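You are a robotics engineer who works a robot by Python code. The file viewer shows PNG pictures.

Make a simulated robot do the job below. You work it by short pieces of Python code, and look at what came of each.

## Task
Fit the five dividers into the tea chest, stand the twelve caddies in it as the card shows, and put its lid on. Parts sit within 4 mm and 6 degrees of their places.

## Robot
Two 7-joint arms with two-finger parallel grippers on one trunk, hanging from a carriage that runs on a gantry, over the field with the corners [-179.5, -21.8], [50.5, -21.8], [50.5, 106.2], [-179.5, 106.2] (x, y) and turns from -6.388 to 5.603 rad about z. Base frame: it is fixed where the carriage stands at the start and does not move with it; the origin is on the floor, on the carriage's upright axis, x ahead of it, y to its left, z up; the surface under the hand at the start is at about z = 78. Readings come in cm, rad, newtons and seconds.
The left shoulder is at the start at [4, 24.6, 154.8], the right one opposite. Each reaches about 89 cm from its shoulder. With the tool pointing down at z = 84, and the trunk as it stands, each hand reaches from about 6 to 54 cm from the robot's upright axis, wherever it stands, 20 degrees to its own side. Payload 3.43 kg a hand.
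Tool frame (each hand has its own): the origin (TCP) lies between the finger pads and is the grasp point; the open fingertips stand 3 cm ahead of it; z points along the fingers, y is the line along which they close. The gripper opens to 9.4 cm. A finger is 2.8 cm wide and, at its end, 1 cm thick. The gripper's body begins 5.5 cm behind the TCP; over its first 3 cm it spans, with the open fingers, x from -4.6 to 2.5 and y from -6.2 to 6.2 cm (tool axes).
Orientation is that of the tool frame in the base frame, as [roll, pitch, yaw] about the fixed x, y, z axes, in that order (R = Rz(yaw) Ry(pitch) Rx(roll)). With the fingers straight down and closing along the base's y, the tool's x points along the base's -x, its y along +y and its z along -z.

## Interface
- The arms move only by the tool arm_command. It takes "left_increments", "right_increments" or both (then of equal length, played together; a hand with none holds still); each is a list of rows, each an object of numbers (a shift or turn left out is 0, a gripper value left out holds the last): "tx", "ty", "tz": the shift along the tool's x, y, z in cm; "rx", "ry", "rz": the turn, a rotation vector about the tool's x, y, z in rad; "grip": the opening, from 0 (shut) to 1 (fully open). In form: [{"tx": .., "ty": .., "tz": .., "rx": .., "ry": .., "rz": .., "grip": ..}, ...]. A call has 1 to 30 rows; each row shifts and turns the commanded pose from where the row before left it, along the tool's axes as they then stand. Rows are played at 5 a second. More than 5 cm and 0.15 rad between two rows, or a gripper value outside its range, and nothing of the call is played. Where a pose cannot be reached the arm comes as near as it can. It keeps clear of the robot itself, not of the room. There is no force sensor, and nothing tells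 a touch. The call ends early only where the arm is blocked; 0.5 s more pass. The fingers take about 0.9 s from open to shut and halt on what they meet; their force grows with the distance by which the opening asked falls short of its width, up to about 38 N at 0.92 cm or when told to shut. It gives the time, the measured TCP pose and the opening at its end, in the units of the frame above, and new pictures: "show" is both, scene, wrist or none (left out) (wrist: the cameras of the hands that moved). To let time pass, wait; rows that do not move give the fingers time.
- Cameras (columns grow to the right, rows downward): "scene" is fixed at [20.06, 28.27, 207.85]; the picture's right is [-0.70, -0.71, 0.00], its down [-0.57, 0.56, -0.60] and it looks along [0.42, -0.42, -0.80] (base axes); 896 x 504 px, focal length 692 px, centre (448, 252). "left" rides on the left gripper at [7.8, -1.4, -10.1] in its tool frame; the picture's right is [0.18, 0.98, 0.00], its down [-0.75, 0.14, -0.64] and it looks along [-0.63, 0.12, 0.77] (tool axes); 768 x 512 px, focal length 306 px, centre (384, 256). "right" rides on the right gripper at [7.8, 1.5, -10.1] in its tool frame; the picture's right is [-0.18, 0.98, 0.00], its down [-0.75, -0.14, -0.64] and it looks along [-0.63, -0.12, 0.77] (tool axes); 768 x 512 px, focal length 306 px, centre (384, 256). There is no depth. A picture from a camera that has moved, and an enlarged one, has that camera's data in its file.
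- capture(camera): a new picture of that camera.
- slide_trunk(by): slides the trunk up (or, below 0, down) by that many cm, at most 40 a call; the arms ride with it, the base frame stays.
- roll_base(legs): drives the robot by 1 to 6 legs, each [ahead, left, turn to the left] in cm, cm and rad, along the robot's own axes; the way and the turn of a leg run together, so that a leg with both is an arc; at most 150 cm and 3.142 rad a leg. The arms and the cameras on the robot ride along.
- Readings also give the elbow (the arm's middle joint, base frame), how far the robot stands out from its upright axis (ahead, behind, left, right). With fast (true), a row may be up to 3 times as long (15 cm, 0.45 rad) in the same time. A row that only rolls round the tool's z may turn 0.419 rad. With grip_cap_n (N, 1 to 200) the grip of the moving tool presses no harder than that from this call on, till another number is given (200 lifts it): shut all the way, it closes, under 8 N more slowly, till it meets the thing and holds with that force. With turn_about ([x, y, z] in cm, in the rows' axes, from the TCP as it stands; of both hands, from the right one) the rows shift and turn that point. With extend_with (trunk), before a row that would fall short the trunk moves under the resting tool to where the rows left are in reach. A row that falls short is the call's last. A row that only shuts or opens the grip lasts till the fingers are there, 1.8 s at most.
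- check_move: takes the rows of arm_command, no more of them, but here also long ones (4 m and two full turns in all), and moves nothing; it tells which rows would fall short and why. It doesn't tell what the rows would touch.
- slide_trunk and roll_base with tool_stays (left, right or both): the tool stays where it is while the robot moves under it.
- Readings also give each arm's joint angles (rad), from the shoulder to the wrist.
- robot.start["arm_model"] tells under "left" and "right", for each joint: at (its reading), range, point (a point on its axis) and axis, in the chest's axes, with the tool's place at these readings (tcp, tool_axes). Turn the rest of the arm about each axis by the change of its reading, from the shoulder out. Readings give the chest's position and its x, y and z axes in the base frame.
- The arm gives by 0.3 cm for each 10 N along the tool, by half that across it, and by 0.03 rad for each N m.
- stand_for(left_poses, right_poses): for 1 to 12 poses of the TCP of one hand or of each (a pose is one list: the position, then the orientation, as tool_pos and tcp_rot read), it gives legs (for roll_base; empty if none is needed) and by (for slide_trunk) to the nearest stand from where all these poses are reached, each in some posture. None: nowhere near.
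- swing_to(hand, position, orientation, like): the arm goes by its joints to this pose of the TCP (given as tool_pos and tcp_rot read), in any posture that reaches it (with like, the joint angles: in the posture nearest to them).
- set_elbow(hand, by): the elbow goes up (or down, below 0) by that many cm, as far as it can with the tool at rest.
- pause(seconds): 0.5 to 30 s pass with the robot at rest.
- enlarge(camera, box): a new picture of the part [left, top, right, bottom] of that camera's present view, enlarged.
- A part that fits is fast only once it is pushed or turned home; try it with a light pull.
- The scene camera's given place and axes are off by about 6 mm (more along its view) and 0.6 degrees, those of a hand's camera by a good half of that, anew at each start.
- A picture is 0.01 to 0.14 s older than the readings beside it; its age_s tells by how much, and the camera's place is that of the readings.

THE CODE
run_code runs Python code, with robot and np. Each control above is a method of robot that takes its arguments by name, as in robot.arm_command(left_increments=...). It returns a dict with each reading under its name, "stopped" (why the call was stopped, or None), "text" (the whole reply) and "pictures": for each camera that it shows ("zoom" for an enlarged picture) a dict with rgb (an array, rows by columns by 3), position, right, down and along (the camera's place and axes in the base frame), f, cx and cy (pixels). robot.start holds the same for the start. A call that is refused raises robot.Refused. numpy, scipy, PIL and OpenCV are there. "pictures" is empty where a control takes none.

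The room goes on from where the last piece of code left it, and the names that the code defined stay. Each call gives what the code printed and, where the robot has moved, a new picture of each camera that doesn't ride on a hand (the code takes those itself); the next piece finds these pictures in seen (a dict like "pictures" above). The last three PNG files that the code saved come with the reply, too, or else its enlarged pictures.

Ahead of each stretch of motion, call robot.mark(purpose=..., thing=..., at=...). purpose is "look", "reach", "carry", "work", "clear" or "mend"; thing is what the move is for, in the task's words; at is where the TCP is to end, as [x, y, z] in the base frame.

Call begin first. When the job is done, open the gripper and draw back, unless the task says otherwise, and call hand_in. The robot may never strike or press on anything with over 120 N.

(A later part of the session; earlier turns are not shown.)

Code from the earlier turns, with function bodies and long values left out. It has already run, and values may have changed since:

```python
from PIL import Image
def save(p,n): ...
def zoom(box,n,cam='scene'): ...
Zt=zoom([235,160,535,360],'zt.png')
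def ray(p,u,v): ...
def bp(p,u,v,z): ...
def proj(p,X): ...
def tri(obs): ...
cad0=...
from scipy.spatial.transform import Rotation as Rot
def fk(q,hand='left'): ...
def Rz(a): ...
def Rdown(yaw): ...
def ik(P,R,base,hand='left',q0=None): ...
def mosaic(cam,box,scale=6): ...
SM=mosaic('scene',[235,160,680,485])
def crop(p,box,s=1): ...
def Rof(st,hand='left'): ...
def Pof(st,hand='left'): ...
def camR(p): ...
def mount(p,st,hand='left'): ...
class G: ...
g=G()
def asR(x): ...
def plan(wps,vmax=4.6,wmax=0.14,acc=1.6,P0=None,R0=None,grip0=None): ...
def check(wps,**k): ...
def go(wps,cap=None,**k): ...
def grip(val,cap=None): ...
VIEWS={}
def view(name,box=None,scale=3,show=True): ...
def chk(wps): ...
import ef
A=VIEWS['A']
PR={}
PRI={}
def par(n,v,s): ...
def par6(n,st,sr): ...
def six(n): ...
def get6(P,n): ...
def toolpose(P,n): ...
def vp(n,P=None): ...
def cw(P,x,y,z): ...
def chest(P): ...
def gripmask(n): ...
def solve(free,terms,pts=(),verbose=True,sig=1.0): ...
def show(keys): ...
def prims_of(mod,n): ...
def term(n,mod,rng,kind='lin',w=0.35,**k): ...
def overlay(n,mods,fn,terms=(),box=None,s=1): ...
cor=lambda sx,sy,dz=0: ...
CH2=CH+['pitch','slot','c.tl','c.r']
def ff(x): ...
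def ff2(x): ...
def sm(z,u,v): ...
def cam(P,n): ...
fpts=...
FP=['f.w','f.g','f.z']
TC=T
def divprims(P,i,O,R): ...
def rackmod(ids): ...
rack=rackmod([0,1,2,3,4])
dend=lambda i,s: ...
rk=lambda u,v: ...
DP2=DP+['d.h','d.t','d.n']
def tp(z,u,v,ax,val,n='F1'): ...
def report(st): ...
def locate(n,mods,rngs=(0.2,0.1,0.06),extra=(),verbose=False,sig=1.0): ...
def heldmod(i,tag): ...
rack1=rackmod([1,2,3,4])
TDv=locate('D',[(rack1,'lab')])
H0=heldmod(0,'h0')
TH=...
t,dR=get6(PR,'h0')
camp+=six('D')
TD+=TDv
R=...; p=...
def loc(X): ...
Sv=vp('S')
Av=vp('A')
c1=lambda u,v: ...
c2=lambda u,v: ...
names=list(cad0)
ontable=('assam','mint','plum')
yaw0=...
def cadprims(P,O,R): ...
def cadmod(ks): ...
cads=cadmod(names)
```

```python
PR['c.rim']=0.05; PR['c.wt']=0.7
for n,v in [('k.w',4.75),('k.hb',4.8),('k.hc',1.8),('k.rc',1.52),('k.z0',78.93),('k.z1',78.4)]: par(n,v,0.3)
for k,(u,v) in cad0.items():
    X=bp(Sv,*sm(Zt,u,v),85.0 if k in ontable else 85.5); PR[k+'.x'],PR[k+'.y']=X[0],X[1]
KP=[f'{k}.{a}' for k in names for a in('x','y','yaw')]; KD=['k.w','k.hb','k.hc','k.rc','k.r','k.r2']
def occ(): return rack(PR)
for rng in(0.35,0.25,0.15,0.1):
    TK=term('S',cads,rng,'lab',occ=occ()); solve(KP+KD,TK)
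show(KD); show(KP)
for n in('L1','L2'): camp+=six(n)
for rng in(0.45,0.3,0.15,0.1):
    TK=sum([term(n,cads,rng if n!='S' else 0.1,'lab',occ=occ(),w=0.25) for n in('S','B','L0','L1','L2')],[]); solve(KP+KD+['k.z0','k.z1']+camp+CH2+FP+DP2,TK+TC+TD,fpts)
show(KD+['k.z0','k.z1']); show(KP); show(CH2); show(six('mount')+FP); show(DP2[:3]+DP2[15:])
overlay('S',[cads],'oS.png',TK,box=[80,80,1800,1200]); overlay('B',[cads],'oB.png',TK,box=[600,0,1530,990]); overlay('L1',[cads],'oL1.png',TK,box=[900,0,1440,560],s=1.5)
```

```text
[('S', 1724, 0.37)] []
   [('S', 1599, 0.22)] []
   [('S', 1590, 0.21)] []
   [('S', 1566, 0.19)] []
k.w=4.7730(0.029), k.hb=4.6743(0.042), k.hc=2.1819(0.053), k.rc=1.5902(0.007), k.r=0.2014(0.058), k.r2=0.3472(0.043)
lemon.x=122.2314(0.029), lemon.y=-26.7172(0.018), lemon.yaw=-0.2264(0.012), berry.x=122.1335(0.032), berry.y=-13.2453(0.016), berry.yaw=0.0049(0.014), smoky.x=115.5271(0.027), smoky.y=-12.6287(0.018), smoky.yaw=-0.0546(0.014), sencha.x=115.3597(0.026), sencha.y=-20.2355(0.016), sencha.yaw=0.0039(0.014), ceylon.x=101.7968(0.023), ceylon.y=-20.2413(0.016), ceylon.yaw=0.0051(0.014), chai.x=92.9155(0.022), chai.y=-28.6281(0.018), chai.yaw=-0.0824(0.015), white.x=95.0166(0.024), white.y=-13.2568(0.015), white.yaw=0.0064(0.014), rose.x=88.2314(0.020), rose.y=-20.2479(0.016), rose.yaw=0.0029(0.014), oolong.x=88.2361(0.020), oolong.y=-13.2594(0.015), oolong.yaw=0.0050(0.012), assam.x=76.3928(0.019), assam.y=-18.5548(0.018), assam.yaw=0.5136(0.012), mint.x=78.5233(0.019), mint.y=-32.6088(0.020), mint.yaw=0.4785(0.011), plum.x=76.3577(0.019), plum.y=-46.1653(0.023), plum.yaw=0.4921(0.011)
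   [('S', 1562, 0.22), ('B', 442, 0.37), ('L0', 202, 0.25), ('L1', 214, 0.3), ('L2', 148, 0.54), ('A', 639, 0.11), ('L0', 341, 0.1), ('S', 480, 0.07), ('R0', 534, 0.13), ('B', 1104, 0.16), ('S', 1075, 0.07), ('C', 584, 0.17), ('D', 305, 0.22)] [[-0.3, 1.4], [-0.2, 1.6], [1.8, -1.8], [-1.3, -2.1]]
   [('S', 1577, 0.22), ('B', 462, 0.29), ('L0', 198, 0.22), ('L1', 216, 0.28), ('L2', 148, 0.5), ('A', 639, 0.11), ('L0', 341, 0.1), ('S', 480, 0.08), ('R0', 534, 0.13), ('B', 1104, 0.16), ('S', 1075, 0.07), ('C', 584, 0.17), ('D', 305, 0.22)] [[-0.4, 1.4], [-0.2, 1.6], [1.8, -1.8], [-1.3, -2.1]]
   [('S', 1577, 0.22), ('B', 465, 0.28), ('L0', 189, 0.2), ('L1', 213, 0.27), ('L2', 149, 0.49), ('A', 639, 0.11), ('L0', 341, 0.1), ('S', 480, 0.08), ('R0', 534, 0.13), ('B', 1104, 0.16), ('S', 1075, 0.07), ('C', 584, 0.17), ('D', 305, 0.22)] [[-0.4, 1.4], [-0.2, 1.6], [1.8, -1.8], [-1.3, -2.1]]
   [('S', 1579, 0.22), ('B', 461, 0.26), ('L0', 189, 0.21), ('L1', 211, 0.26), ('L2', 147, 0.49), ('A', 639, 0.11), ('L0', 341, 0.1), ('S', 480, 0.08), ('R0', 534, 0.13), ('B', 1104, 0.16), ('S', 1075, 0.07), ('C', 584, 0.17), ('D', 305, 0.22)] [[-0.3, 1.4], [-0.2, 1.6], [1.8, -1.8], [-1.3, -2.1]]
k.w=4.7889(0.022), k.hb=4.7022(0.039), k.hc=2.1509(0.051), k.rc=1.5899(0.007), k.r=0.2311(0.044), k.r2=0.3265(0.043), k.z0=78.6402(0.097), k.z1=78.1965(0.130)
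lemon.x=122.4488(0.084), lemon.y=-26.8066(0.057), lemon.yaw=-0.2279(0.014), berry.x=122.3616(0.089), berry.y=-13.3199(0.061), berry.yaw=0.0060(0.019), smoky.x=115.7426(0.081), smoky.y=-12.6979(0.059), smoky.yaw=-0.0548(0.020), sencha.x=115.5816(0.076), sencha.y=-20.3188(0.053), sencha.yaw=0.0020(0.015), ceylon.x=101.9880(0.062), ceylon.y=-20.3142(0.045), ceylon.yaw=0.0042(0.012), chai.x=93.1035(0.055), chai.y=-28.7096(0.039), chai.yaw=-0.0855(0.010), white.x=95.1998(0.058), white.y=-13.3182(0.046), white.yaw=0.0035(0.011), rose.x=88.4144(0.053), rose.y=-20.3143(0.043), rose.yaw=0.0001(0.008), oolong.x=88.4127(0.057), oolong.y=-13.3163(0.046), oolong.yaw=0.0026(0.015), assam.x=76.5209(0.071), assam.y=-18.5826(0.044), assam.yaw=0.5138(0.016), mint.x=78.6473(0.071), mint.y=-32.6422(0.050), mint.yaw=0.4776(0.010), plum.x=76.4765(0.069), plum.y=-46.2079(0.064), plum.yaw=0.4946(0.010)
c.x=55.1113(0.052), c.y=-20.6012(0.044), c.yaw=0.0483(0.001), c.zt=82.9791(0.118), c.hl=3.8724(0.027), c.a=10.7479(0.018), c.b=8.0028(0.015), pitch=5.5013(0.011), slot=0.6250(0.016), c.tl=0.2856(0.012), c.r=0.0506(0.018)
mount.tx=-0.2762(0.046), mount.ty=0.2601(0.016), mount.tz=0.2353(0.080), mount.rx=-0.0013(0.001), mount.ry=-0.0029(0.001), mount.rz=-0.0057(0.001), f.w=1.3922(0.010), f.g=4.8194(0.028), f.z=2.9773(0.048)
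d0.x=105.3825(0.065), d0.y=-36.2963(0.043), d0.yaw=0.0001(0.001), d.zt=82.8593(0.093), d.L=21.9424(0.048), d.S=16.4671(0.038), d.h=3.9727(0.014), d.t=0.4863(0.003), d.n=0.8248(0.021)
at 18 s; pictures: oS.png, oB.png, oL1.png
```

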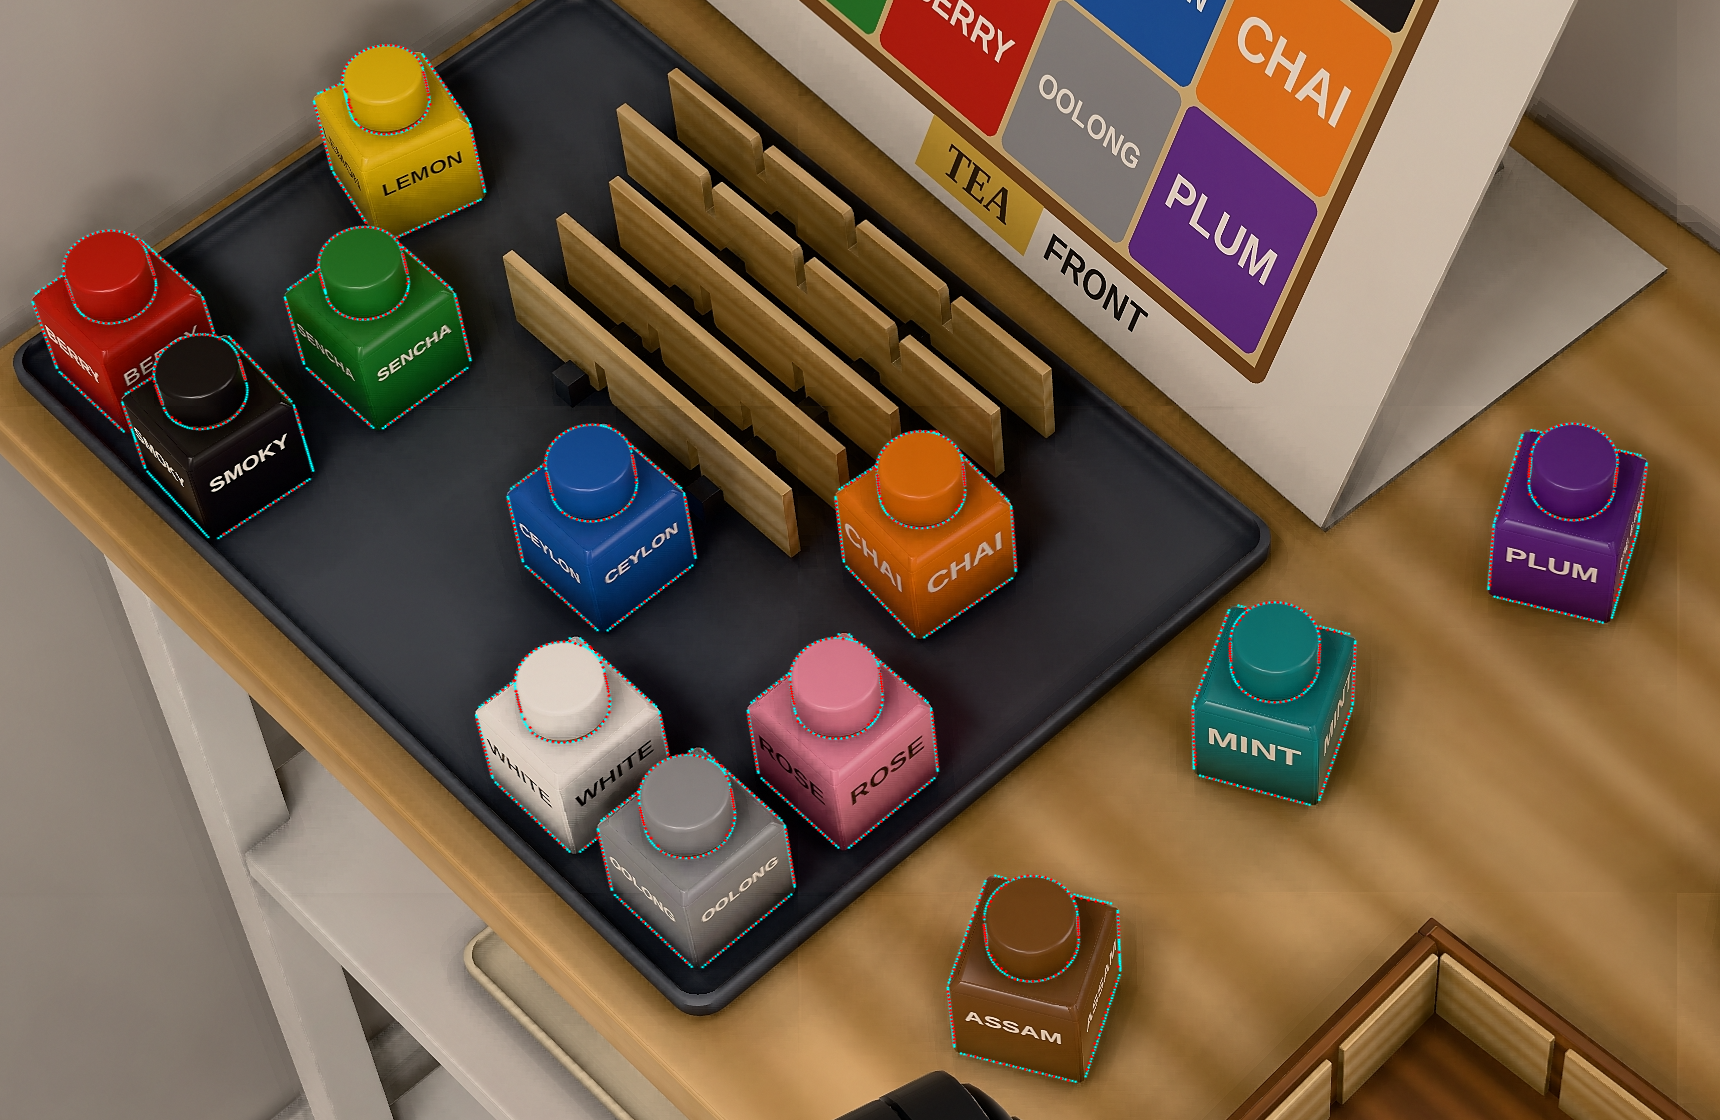

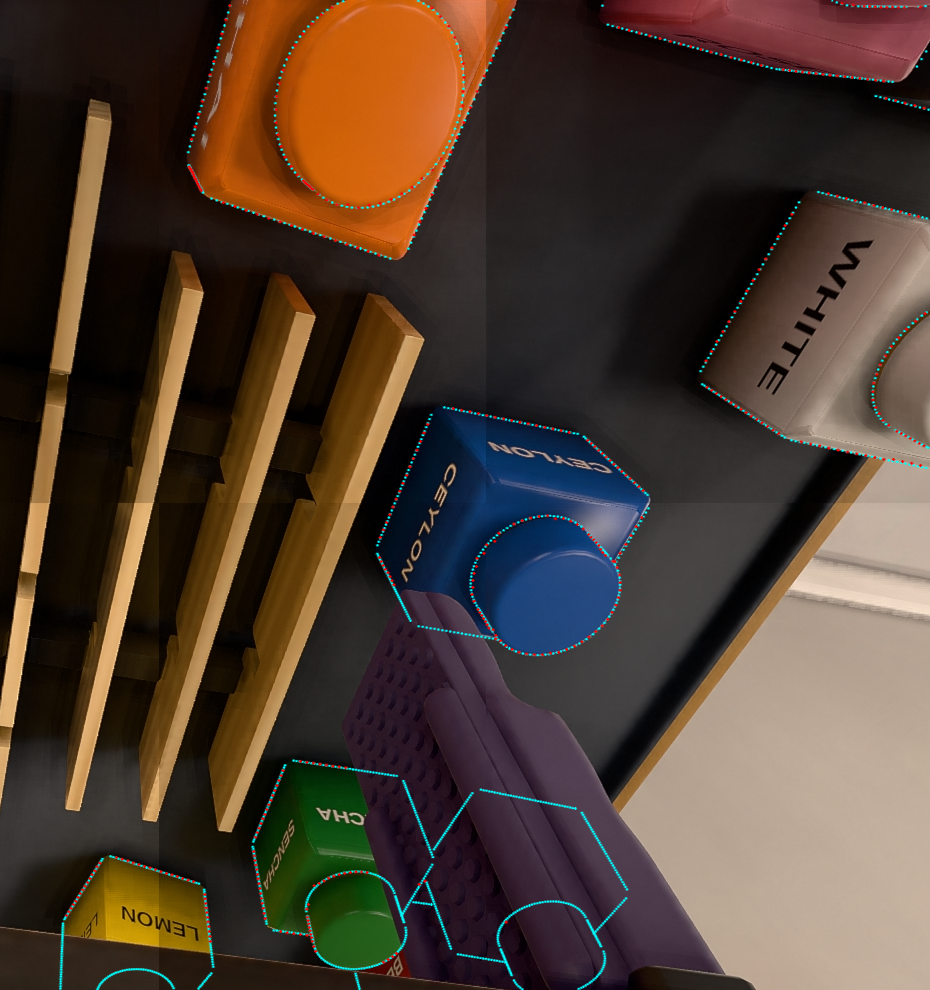

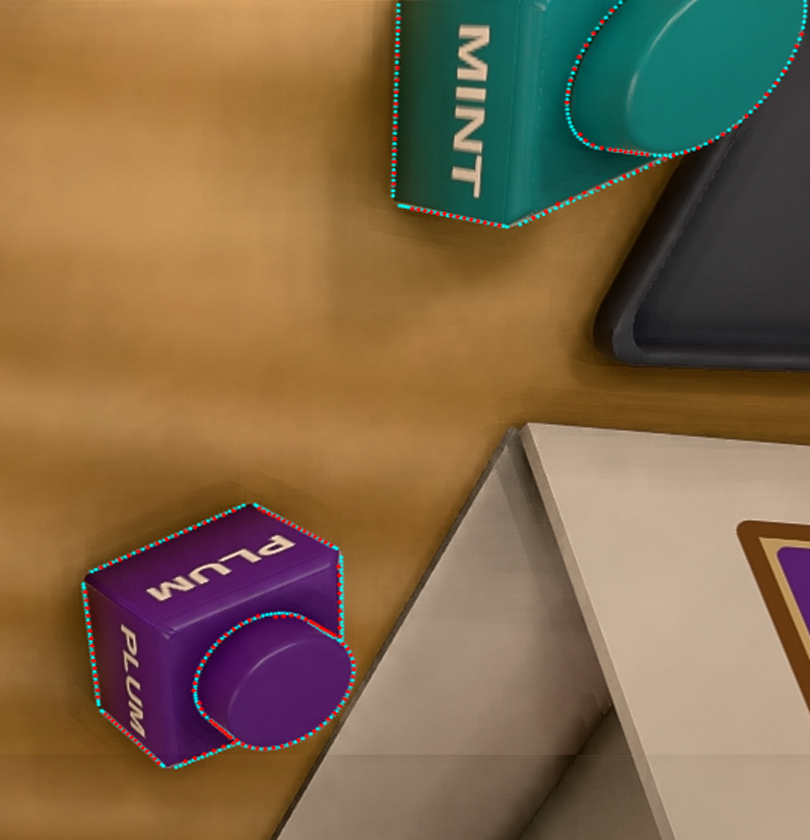

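```python
def setheld(n,i,tag,mod):
    p,R=toolpose(PR,n); t=R.T@(np.array([PR[f'd{i}.x'],PR[f'd{i}.y'],PR['d.zt']])-p)
    dr=Rot.from_matrix(R.T@ef.Rz(PR[f'd{i}.yaw'])@Rdown(np.pi)).as_rotvec(); print('from rack:',t,dr)
    par(tag+'.tx',t[0],0.05); par(tag+'.ty',0,0.03); par(tag+'.tz',t[2],0.03); par(tag+'.rx',0,0.003); par(tag+'.ry',dr[1],0.003); par(tag+'.rz',0,0.003)
    for rng in (0.15,0.08,0.05):
        TH=term(n,mod,rng,'lab'); solve(six(tag),TH,verbose=False)
    show(six(tag)); return TH
TH=setheld('D',0,'h0',H0)
FLIP=np.diag([1,-1,-1.])
def tool_for(tag,O,Robj):
    """tool pose that puts the held thing's origin at O with world rotation Robj (its x along the tool's x)"""
    t,dR=get6(PR,tag); R=Robj@FLIP@dR.T; return O-R@t,R
floor=lambda: PR['c.zt']-PR['c.hl']
pT,RT=tool_for('h0',cw(PR,0,-2.75,PR['c.zt']+0.8+PR['d.h']),ef.Rz(PR['c.yaw']+np.pi)); print(pT,Rot.from_matrix(RT).as_euler('xyz'))
off=np.array([0.15,0.08,0.06])
robot.mark(purpose='carry',thing='long divider',at=[float(pT[0]),float(pT[1]),84.1])
w=[dict(p=g.P+[0,0,2.0],v=1.5),dict(p=[g.P[0],g.P[1],93],b=3.5),dict(p=[pT[0]-off[0],pT[1]-off[1],93],r=RT,b=3.5),dict(p=pT-off,v=1.6)]
check(w)
go(w,acc=1.3)
V=view('E',[130,0,640,330],3)
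```

```text
from rack: [0.0729 0.0436 1.0296] [-0.0006  0.0008  0.0002]
h0.tx=0.0566(0.021), h0.ty=-0.0069(0.010), h0.tz=1.0305(0.029), h0.rx=0.0006(0.002), h0.ry=0.0008(0.003), h0.rz=-0.0000(0.002)
[ 55.2994 -23.3391  88.7824] [ 3.141   0.0008 -3.0933]
19 rows
every row is in reach
19 rows t 21.9 pos [ 54.97 -23.4   88.75] rot [3.141, 0.003, -3.098] open 0.42 | meas-cmd [-0.18  0.02  0.03] [ 0.0001 -0.0022 -0.0047] | q [-0.01, 0.14, -0.75, 1.72, 1.08, -1.67, 1.45]
at 22 s; pictures: scene, E.png
```

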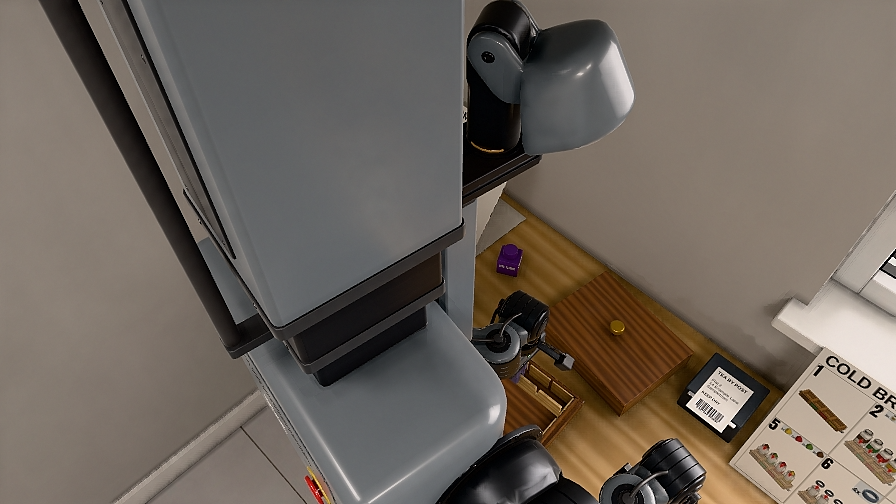

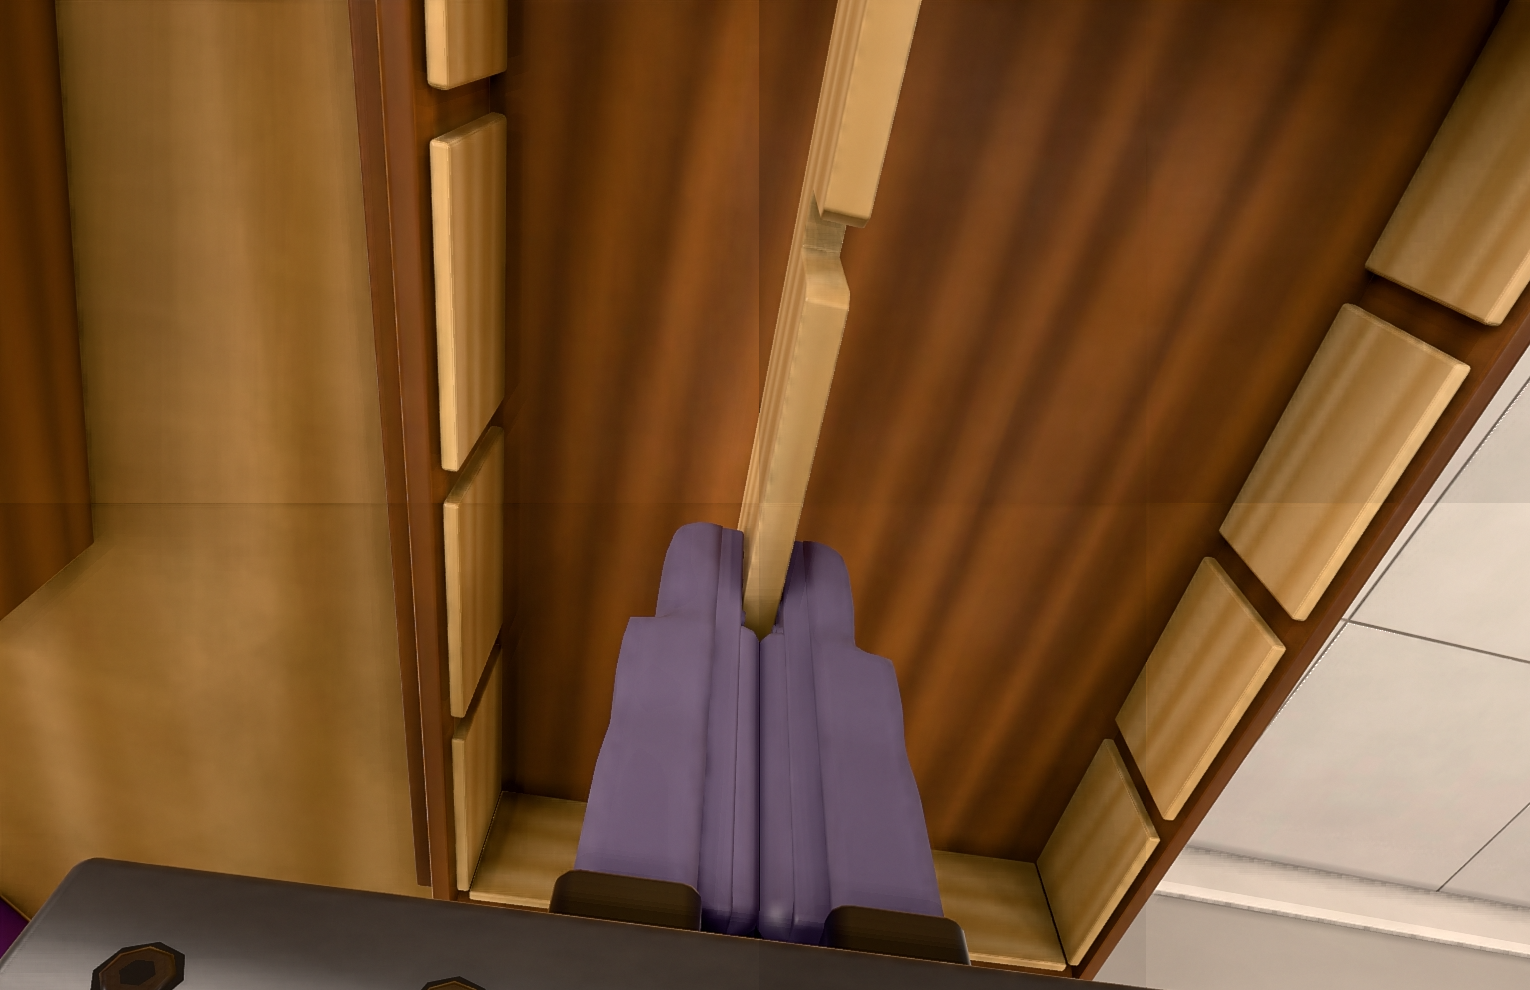

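```python
_par6=par6
def toolpose(P,n):
    V=VIEWS[n]
    if n+'.tx' not in PR: par6(n,0.09,0.001); P.update({k:0. for k in six(n)})
    t,R=get6(P,n); return V['tP']+t,R@V['tR']
def heldrel(n,tag):
    p,R=toolpose(PR,n); t,dR=get6(PR,tag); return p+R@t,R@dR@FLIP
def divreport(n,tag,i):
    O,R=heldrel(n,tag); L=PR['d.L'] if i<2 else PR['d.S']
    for nm,z in(('top',0),('bottom',-PR['d.h'])): print(nm,[np.round(loc(O+R@[s*L/2,0,z]),3) for s in(1,0,-1)])
TE=locate('E',[(chest,'lin')],rngs=(0.4,0.2,0.1,0.06))
TH=term('E',H0,0.06,'lab'); solve(six('h0'),TH); show(six('h0'))
divreport('E','h0',0)
VIEWS['SE']=mosaic('scene',[495,360,600,450],6)
def frozen(mod,n): 
    pr=prims_of(mod,n); return lambda P:pr
overlay('E',[chest,H0],'oE.png',TE+TH); overlay('SE',[chest,frozen(H0,'E')],'oSE.png',s=2)
```

```text
[('E', 397, 0.15)] []
E tool [ 55.112 -23.412  88.773] rot-vs-cmd [ 0.0003 -0.0023 -0.0045] pos-vs-cmd [-0.037  0.007  0.051] delta [ 0.1424 -0.0117  0.0231  0.0002 -0.0001  0.0002]
   [('E', 65, 0.21)] []
h0.tx=0.0483(0.020), h0.ty=-0.0122(0.011), h0.tz=1.0274(0.029), h0.rx=0.0014(0.002), h0.ry=0.0011(0.003), h0.rz=0.0008(0.002)
top [array([-11.151,  -2.76 ,  87.724]), array([-0.18 , -2.818, 87.746]), array([10.791, -2.876, 87.768])]
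bottom [array([-11.143,  -2.763,  83.751]), array([-0.172, -2.821, 83.773]), array([10.799, -2.879, 83.795])]
at 22 s; pictures: oE.png, oSE.png
```

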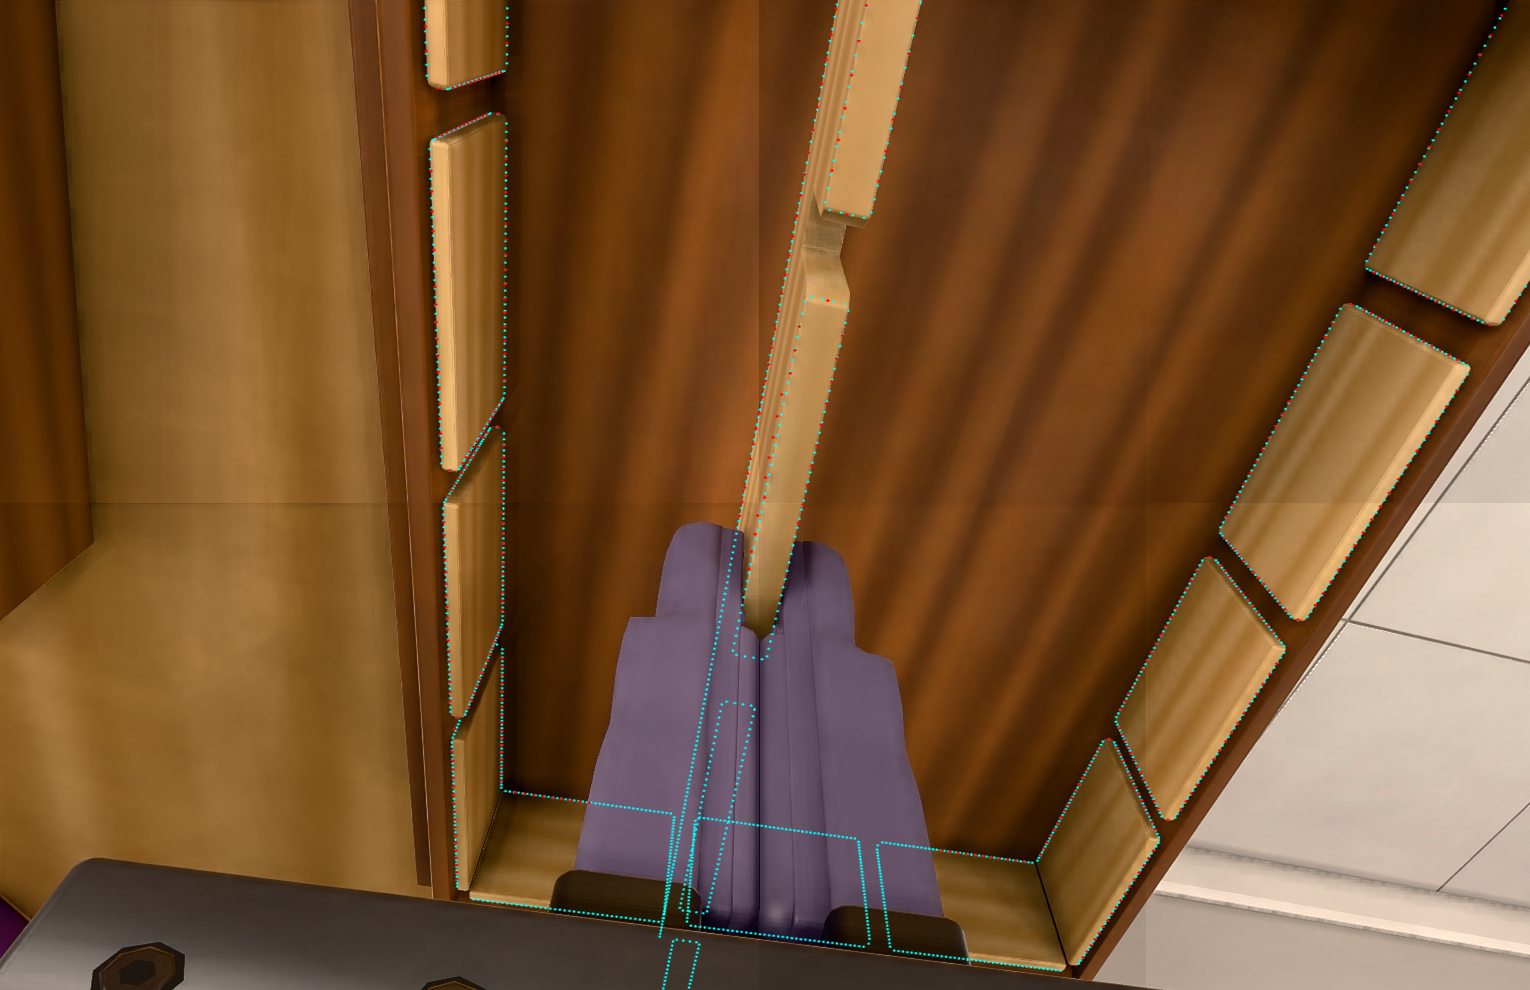

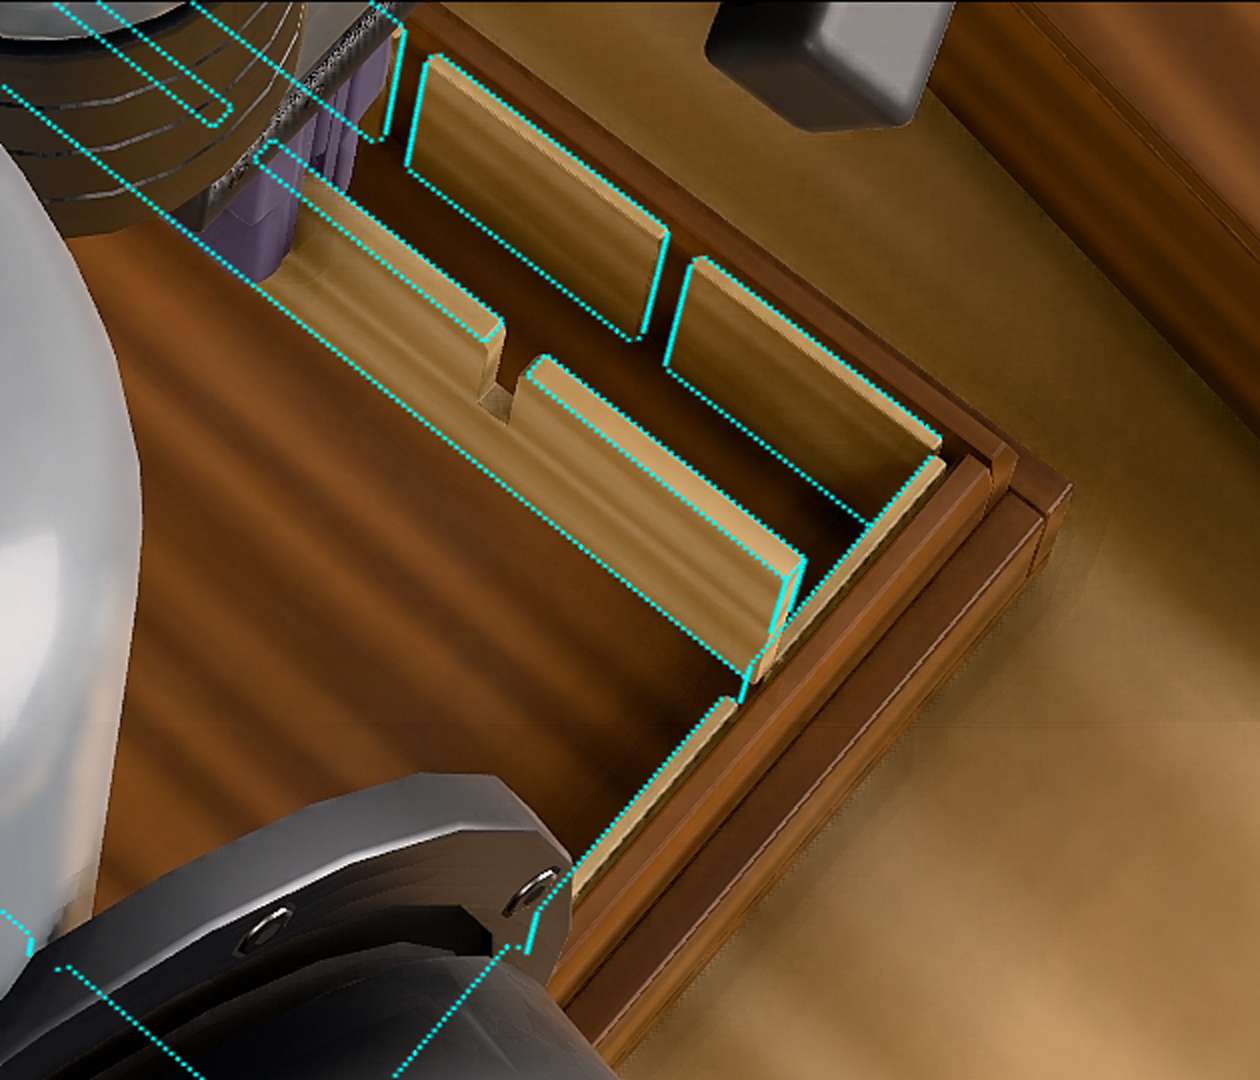

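```python
def corr(n,tag,O,Robj):
    """commanded pose that moves the held thing from where view n shows it to (O,Robj)"""
    p,R=toolpose(PR,n); pT,RT=tool_for(tag,O,Robj); V=VIEWS[n]
    return V['cP']+(pT-p), RT@R.T@V['cR']
Rl=ef.Rz(PR['c.yaw']+np.pi)
p_,R_=corr('E','h0',cw(PR,0,-2.75,PR['c.zt']+0.3+PR['d.h']),Rl)
go([dict(p=p_,r=R_,v=0.5)])
V=view('F',[230,0,640,330],3,show=False)
TF=locate('F',[(chest,'lin')],rngs=(0.4,0.2,0.1,0.06)); divreport('F','h0',0)
overlay('F',[chest,H0],'oF.png',TF,s=0.7)
```

```text
2 rows t 22.5 pos [ 55.46 -23.38  88.39] rot [3.141, 0.003, -3.089] open 0.42 | meas-cmd [ 0.13 -0.04  0.16] [-0.0004 -0.0042 -0.001 ] | q [-0.03, 0.13, -0.73, 1.71, 1.08, -1.66, 1.44] 
   [('F', 394, 0.15)] []
F tool [ 55.43  -23.404  88.379] rot-vs-cmd [-0.0002 -0.0043 -0.001 ] pos-vs-cmd [ 0.102 -0.062  0.15 ] delta [-0.0303 -0.0239 -0.0115  0.0002 -0.0001  0.    ]
top [array([-10.833,  -2.865,  87.329]), array([ 0.138, -2.826, 87.351]), array([11.109, -2.788, 87.373])]
bottom [array([-10.825,  -2.868,  83.356]), array([ 0.146, -2.829, 83.378]), array([11.117, -2.79 , 83.401])]
at 23 s; pictures: scene, oF.png
```

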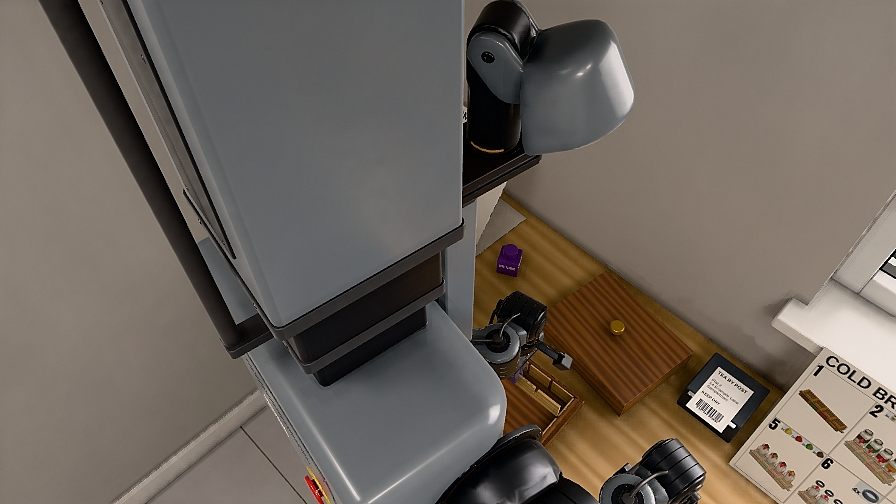

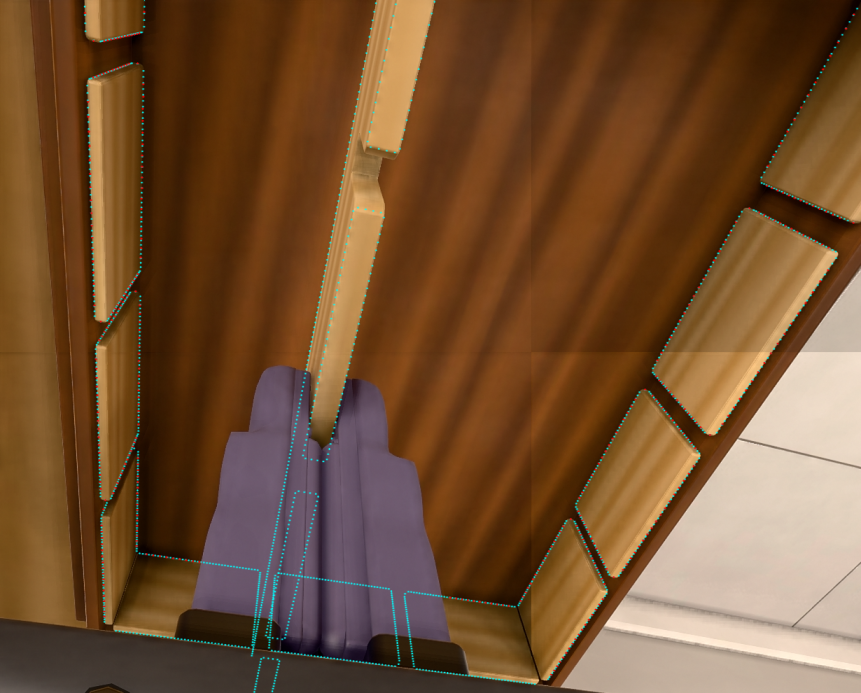

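```python
VIEWS['SF']=mosaic('scene',[495,360,600,450],6)
save(crop(VIEWS['SF'],[330,260,450,380],8),'e1.png')
save(crop(SM,[1030,420,1160,570],7),'e2.png'); save(crop(VIEWS['B'],[530,50,730,170],6),'e3.png')
base=np.array([50.3,11.6,142.8]); hb=-1.729
for n in 'ABCDEF':
    p,R=toolpose(PR,n); pf,Rf,_=fk(VIEWS[n]['q']); pf=Rz(hb)@pf+base; Rf=Rz(hb)@Rf
    print(n,np.round(p-pf,3),np.round(Rot.from_matrix(R@Rf.T).as_rotvec(),4),VIEWS[n]['q'])
```

```text
A [ 0.06   0.155 -0.021] [ 0.001   0.0008 -0.0004] [0.169, 0.215, -1.007, 1.899, 0.841, -1.918, 1.92]
B [-0.035  0.07   0.   ] [ 0.0009  0.0008 -0.0002] [0.082, 0.291, 0.457, 1.541, 0.908, -1.854, 0.347]
C [-0.088  0.028  0.033] [ 0.0011  0.0008 -0.0001] [0.379, 0.243, 0.766, 1.025, 0.709, -1.426, 0.232]
D [-0.06   0.104 -0.004] [ 0.0017 -0.0007  0.0012] [0.428, 0.248, 0.846, 0.88, 0.627, -1.292, 0.258]
E [-0.03   0.1   -0.047] [-0.0002  0.0011 -0.0017] [-0.014, 0.138, -0.752, 1.719, 1.084, -1.672, 1.45]
F [ 0.018  0.161 -0.092] [ 0.0013  0.0006 -0.0004] [-0.026, 0.127, -0.731, 1.712, 1.084, -1.655, 1.436]
at 23 s; pictures: e1.png, e2.png, e3.png
```

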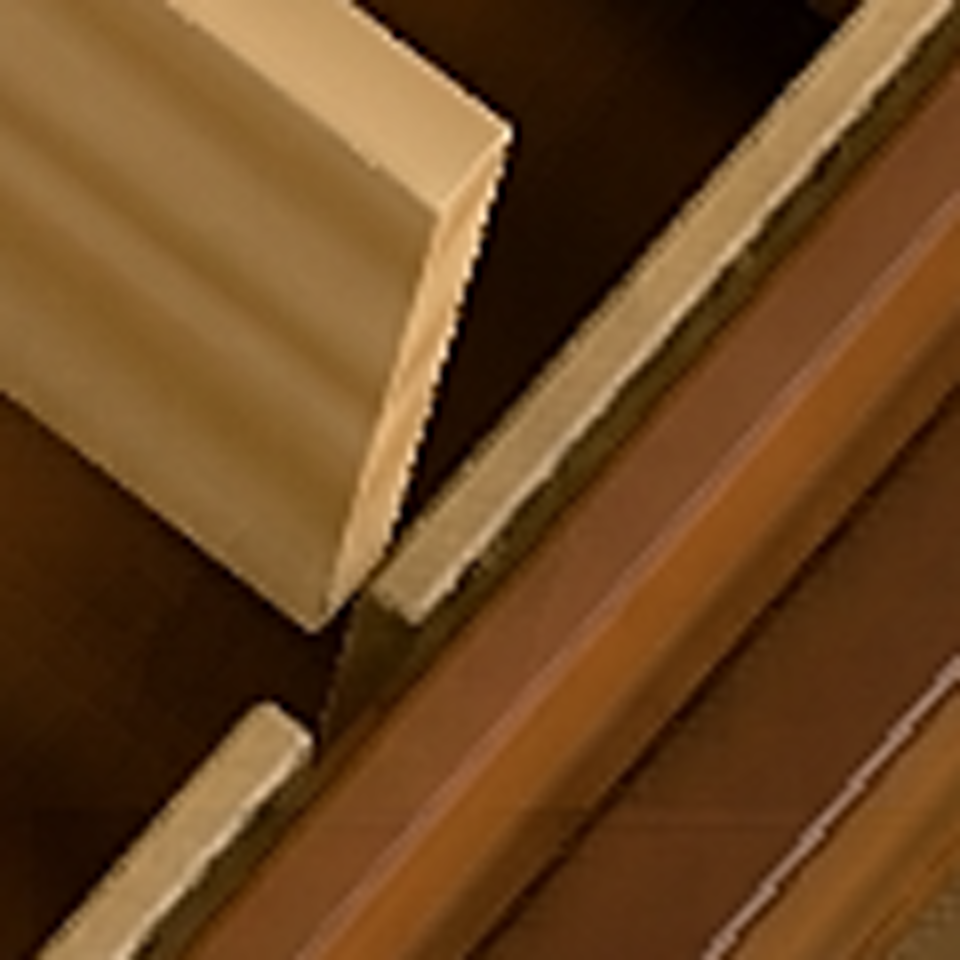

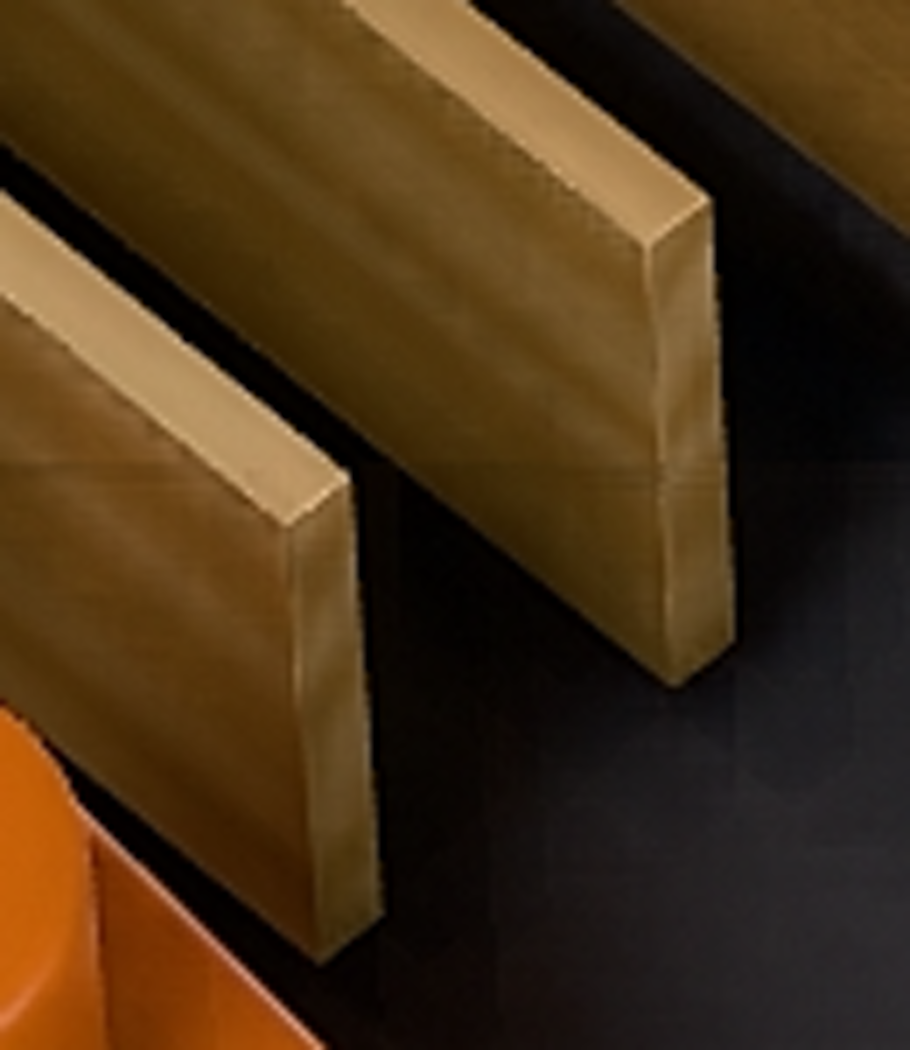

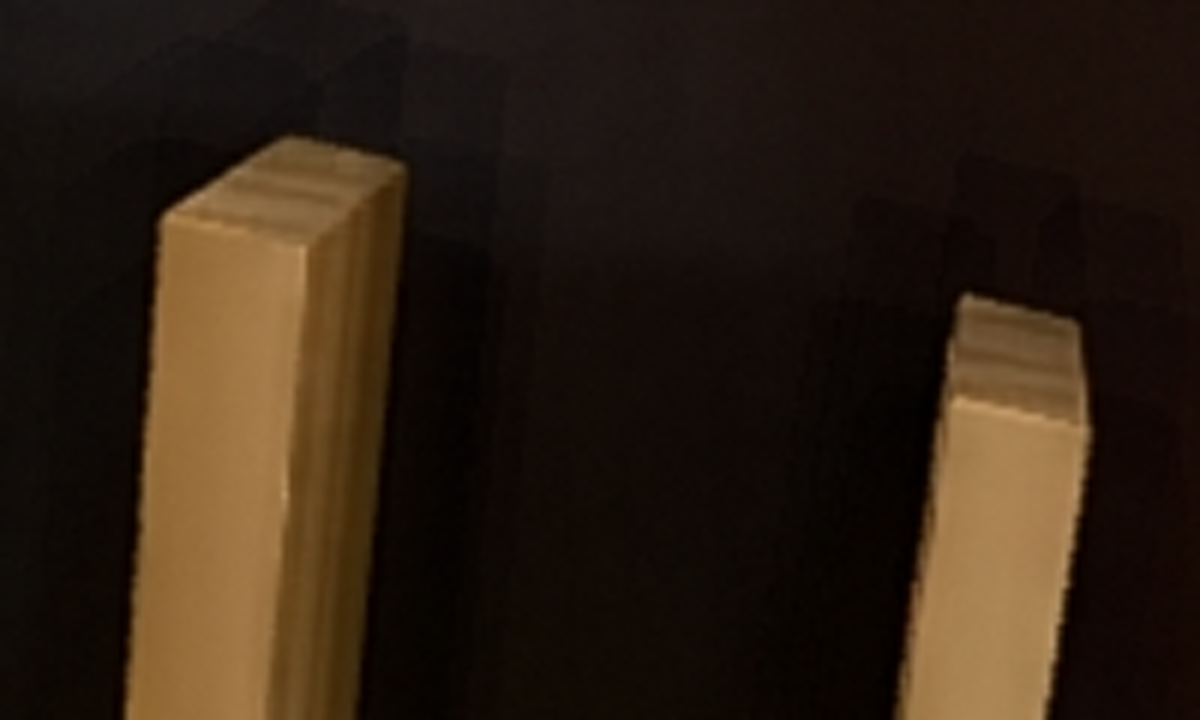

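```python
st=robot.pause(seconds=1.0); g.st=st; report(st)
V=view('G',[230,0,640,330],3,show=False)
TG=locate('G',[(chest,'lin')],rngs=(0.4,0.2,0.1,0.06)); divreport('G','h0',0)
def jac(q):
    p0,R0_,_=fk(q); J=np.zeros((6,7))
    for i in range(7):
        dq=np.array(q,float); dq[i]+=1e-5; p,R,_=fk(dq); J[:3,i]=Rz(hb)@(p-p0)/1e-5; J[3:,i]=Rz(hb)@Rot.from_matrix(R@R0_.T).as_rotvec()/1e-5
    return J
J=jac(st['left_joint angles']); print(J); print('down 1cm',np.linalg.pinv(J)@[0,0,-1,0,0,0]); print('null',np.linalg.svd(J)[2][-1])
print('x',np.linalg.pinv(J)@[1,0,0,0,0,0]);print('y',np.linalg.pinv(J)@[0,1,0,0,0,0])
Image.new('RGB',(8,8)).save('n.png')
```

```text
t 23.5 pos [ 55.43 -23.37  88.41] rot [3.141, 0.003, -3.089] open 0.42 | meas-cmd [ 0.1  -0.03  0.18] [-0.0004 -0.0042 -0.001 ] | q [-0.03, 0.13, -0.73, 1.71, 1.08, -1.66, 1.44] 
   [('G', 394, 0.15)] []
G tool [ 55.405 -23.391  88.394] rot-vs-cmd [-0.0003 -0.0042 -0.0009] pos-vs-cmd [ 0.078 -0.049  0.166] delta [-0.0248 -0.0211 -0.016   0.0001 -0.      0.0001]
top [array([-10.857,  -2.852,  87.345]), array([ 0.114, -2.812, 87.366]), array([11.085, -2.773, 87.388])]
bottom [array([-10.85 ,  -2.854,  83.372]), array([ 0.121, -2.815, 83.394]), array([11.093, -2.776, 83.415])]
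[[ -8.5502  52.8698  27.3596 -17.8168   6.0971   3.5082   0.0015]
 [-53.5941  -8.0641 -25.5112 -11.0825   1.145  -18.6733  -0.0026]
 [ 29.8882 -14.1269   3.4218  31.94     0.0113   0.0146   0.    ]
 [ -0.9875  -0.1575  -0.1291  -0.6223  -0.0176  -0.9828  -0.0019]
 [  0.1575  -0.9872  -0.0055   0.779    0.0841  -0.1846   0.0004]
 [  0.      -0.0259   0.9916  -0.0768   0.9963  -0.0018   1.    ]]
down 1cm [-0.0231 -0.037   0.0413 -0.0305 -0.0106  0.0433 -0.0336]
null [-0.1616 -0.0029  0.2006  0.1287 -0.7645  0.0676  0.5727]
x [-0.0161  0.0108  0.0223  0.0174 -0.0018  0.0005 -0.0187]
y [-0.0136  0.0173 -0.0251  0.023   0.0117 -0.0006  0.0155]
at 24 s; pictures: scene, n.png
```

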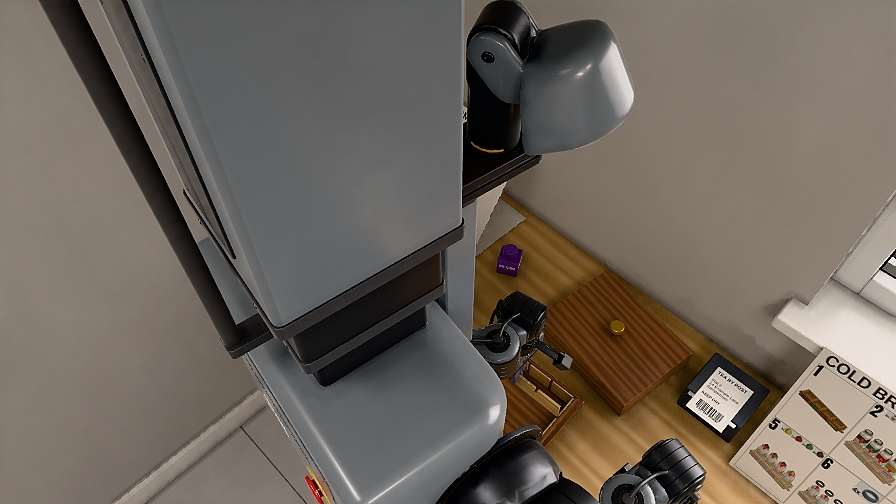

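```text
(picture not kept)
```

```python
p_,R_=corr('G','h0',cw(PR,0,-2.75,PR['c.zt']+0.1+PR['d.h']),Rl)
go([dict(p=p_,r=R_,v=0.25)])
V=view('H',[230,0,640,330],3,show=False)
TG=locate('H',[(chest,'lin')],rngs=(0.4,0.2,0.1,0.06)); divreport('H','h0',0)
Image.new('RGB',(8,8)).save('n.png')
```

```text
2 rows t 24.2 pos [ 55.31 -23.2   88.1 ] rot [3.139, 0.003, -3.089] open 0.42 | meas-cmd [0.1  0.09 0.19] [ 0.001  -0.0061  0.0026] | q [-0.03, 0.12, -0.73, 1.7, 1.08, -1.64, 1.43] 
   [('H', 393, 0.12)] []
H tool [ 55.261 -23.249  88.079] rot-vs-cmd [ 0.0008 -0.0062  0.0029] pos-vs-cmd [0.048 0.037 0.166] delta [-0.049  -0.0489 -0.0207 -0.0002 -0.0001  0.0002]
top [array([-10.995,  -2.703,  87.03 ]), array([-0.023, -2.662, 87.052]), array([10.948, -2.62 , 87.073])]
bottom [array([-10.987,  -2.699,  83.057]), array([-0.016, -2.658, 83.079]), array([10.956, -2.617, 83.101])]
at 24 s; pictures: scene, n.png
```

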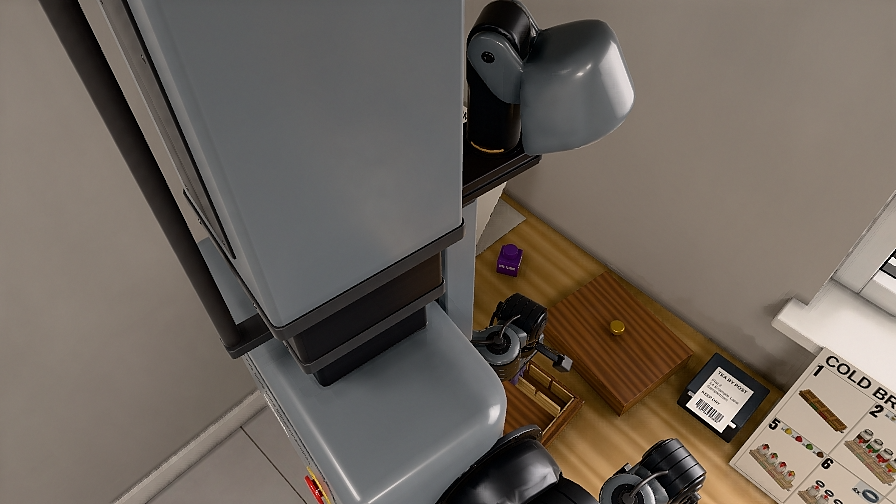

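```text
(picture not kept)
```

```python
print(VIEWS['G']['q'],VIEWS['H']['q'])
p_,R_=corr('H','h0',cw(PR,0,-2.745,PR['c.zt']+0.04+PR['d.h']),Rl)
R_=Rz(-0.001)@R_
go([dict(p=p_,r=R_,v=0.15),dict(p=p_-[0,0,0.25],v=0.15)])
V=view('I',[230,0,640,330],3,show=False)
TG=locate('I',[(chest,'lin')],rngs=(0.4,0.2,0.1,0.06)); 
TH=term('I',H0,0.06,'lab'); solve(six('h0'),TH); show(six('h0')); divreport('I','h0',0)
VIEWS['SI']=mosaic('scene',[495,360,600,450],6); overlay('SI',[chest,frozen(H0,'I')],'oSI.png',box=[250,200,550,450],s=4)
```

```text
[-0.026, 0.127, -0.733, 1.714, 1.084, -1.656, 1.438] [-0.033, 0.117, -0.726, 1.705, 1.082, -1.644, 1.433]
3 rows t 25.5 pos [ 55.36 -23.28  87.61] rot [3.141, -0.004, -3.098] open 0.42 | meas-cmd [0.12 0.09 0.01] [-0.0003 -0.0011 -0.0016] | q [-0.05, 0.09, -0.69, 1.7, 1.07, -1.62, 1.4] 
   [('I', 383, 0.21)] []
I tool [ 55.297 -23.333  87.702] rot-vs-cmd [ 0.0002 -0.0004 -0.0018] pos-vs-cmd [0.055 0.035 0.099] delta [-0.0627 -0.0528  0.0923  0.0005  0.0007 -0.0002]
   [('I', 65, 0.22)] []
h0.tx=0.0552(0.031), h0.ty=-0.0136(0.010), h0.tz=1.0277(0.029), h0.rx=0.0016(0.002), h0.ry=0.0010(0.003), h0.rz=0.0001(0.002)
top [array([-10.977,  -2.695,  86.737]), array([-0.006, -2.75 , 86.675]), array([10.965, -2.805, 86.613])]
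bottom [array([-11.   ,  -2.696,  82.764]), array([-0.029, -2.752, 82.702]), array([10.942, -2.807, 82.64 ])]
at 26 s; pictures: scene, oSI.png
```

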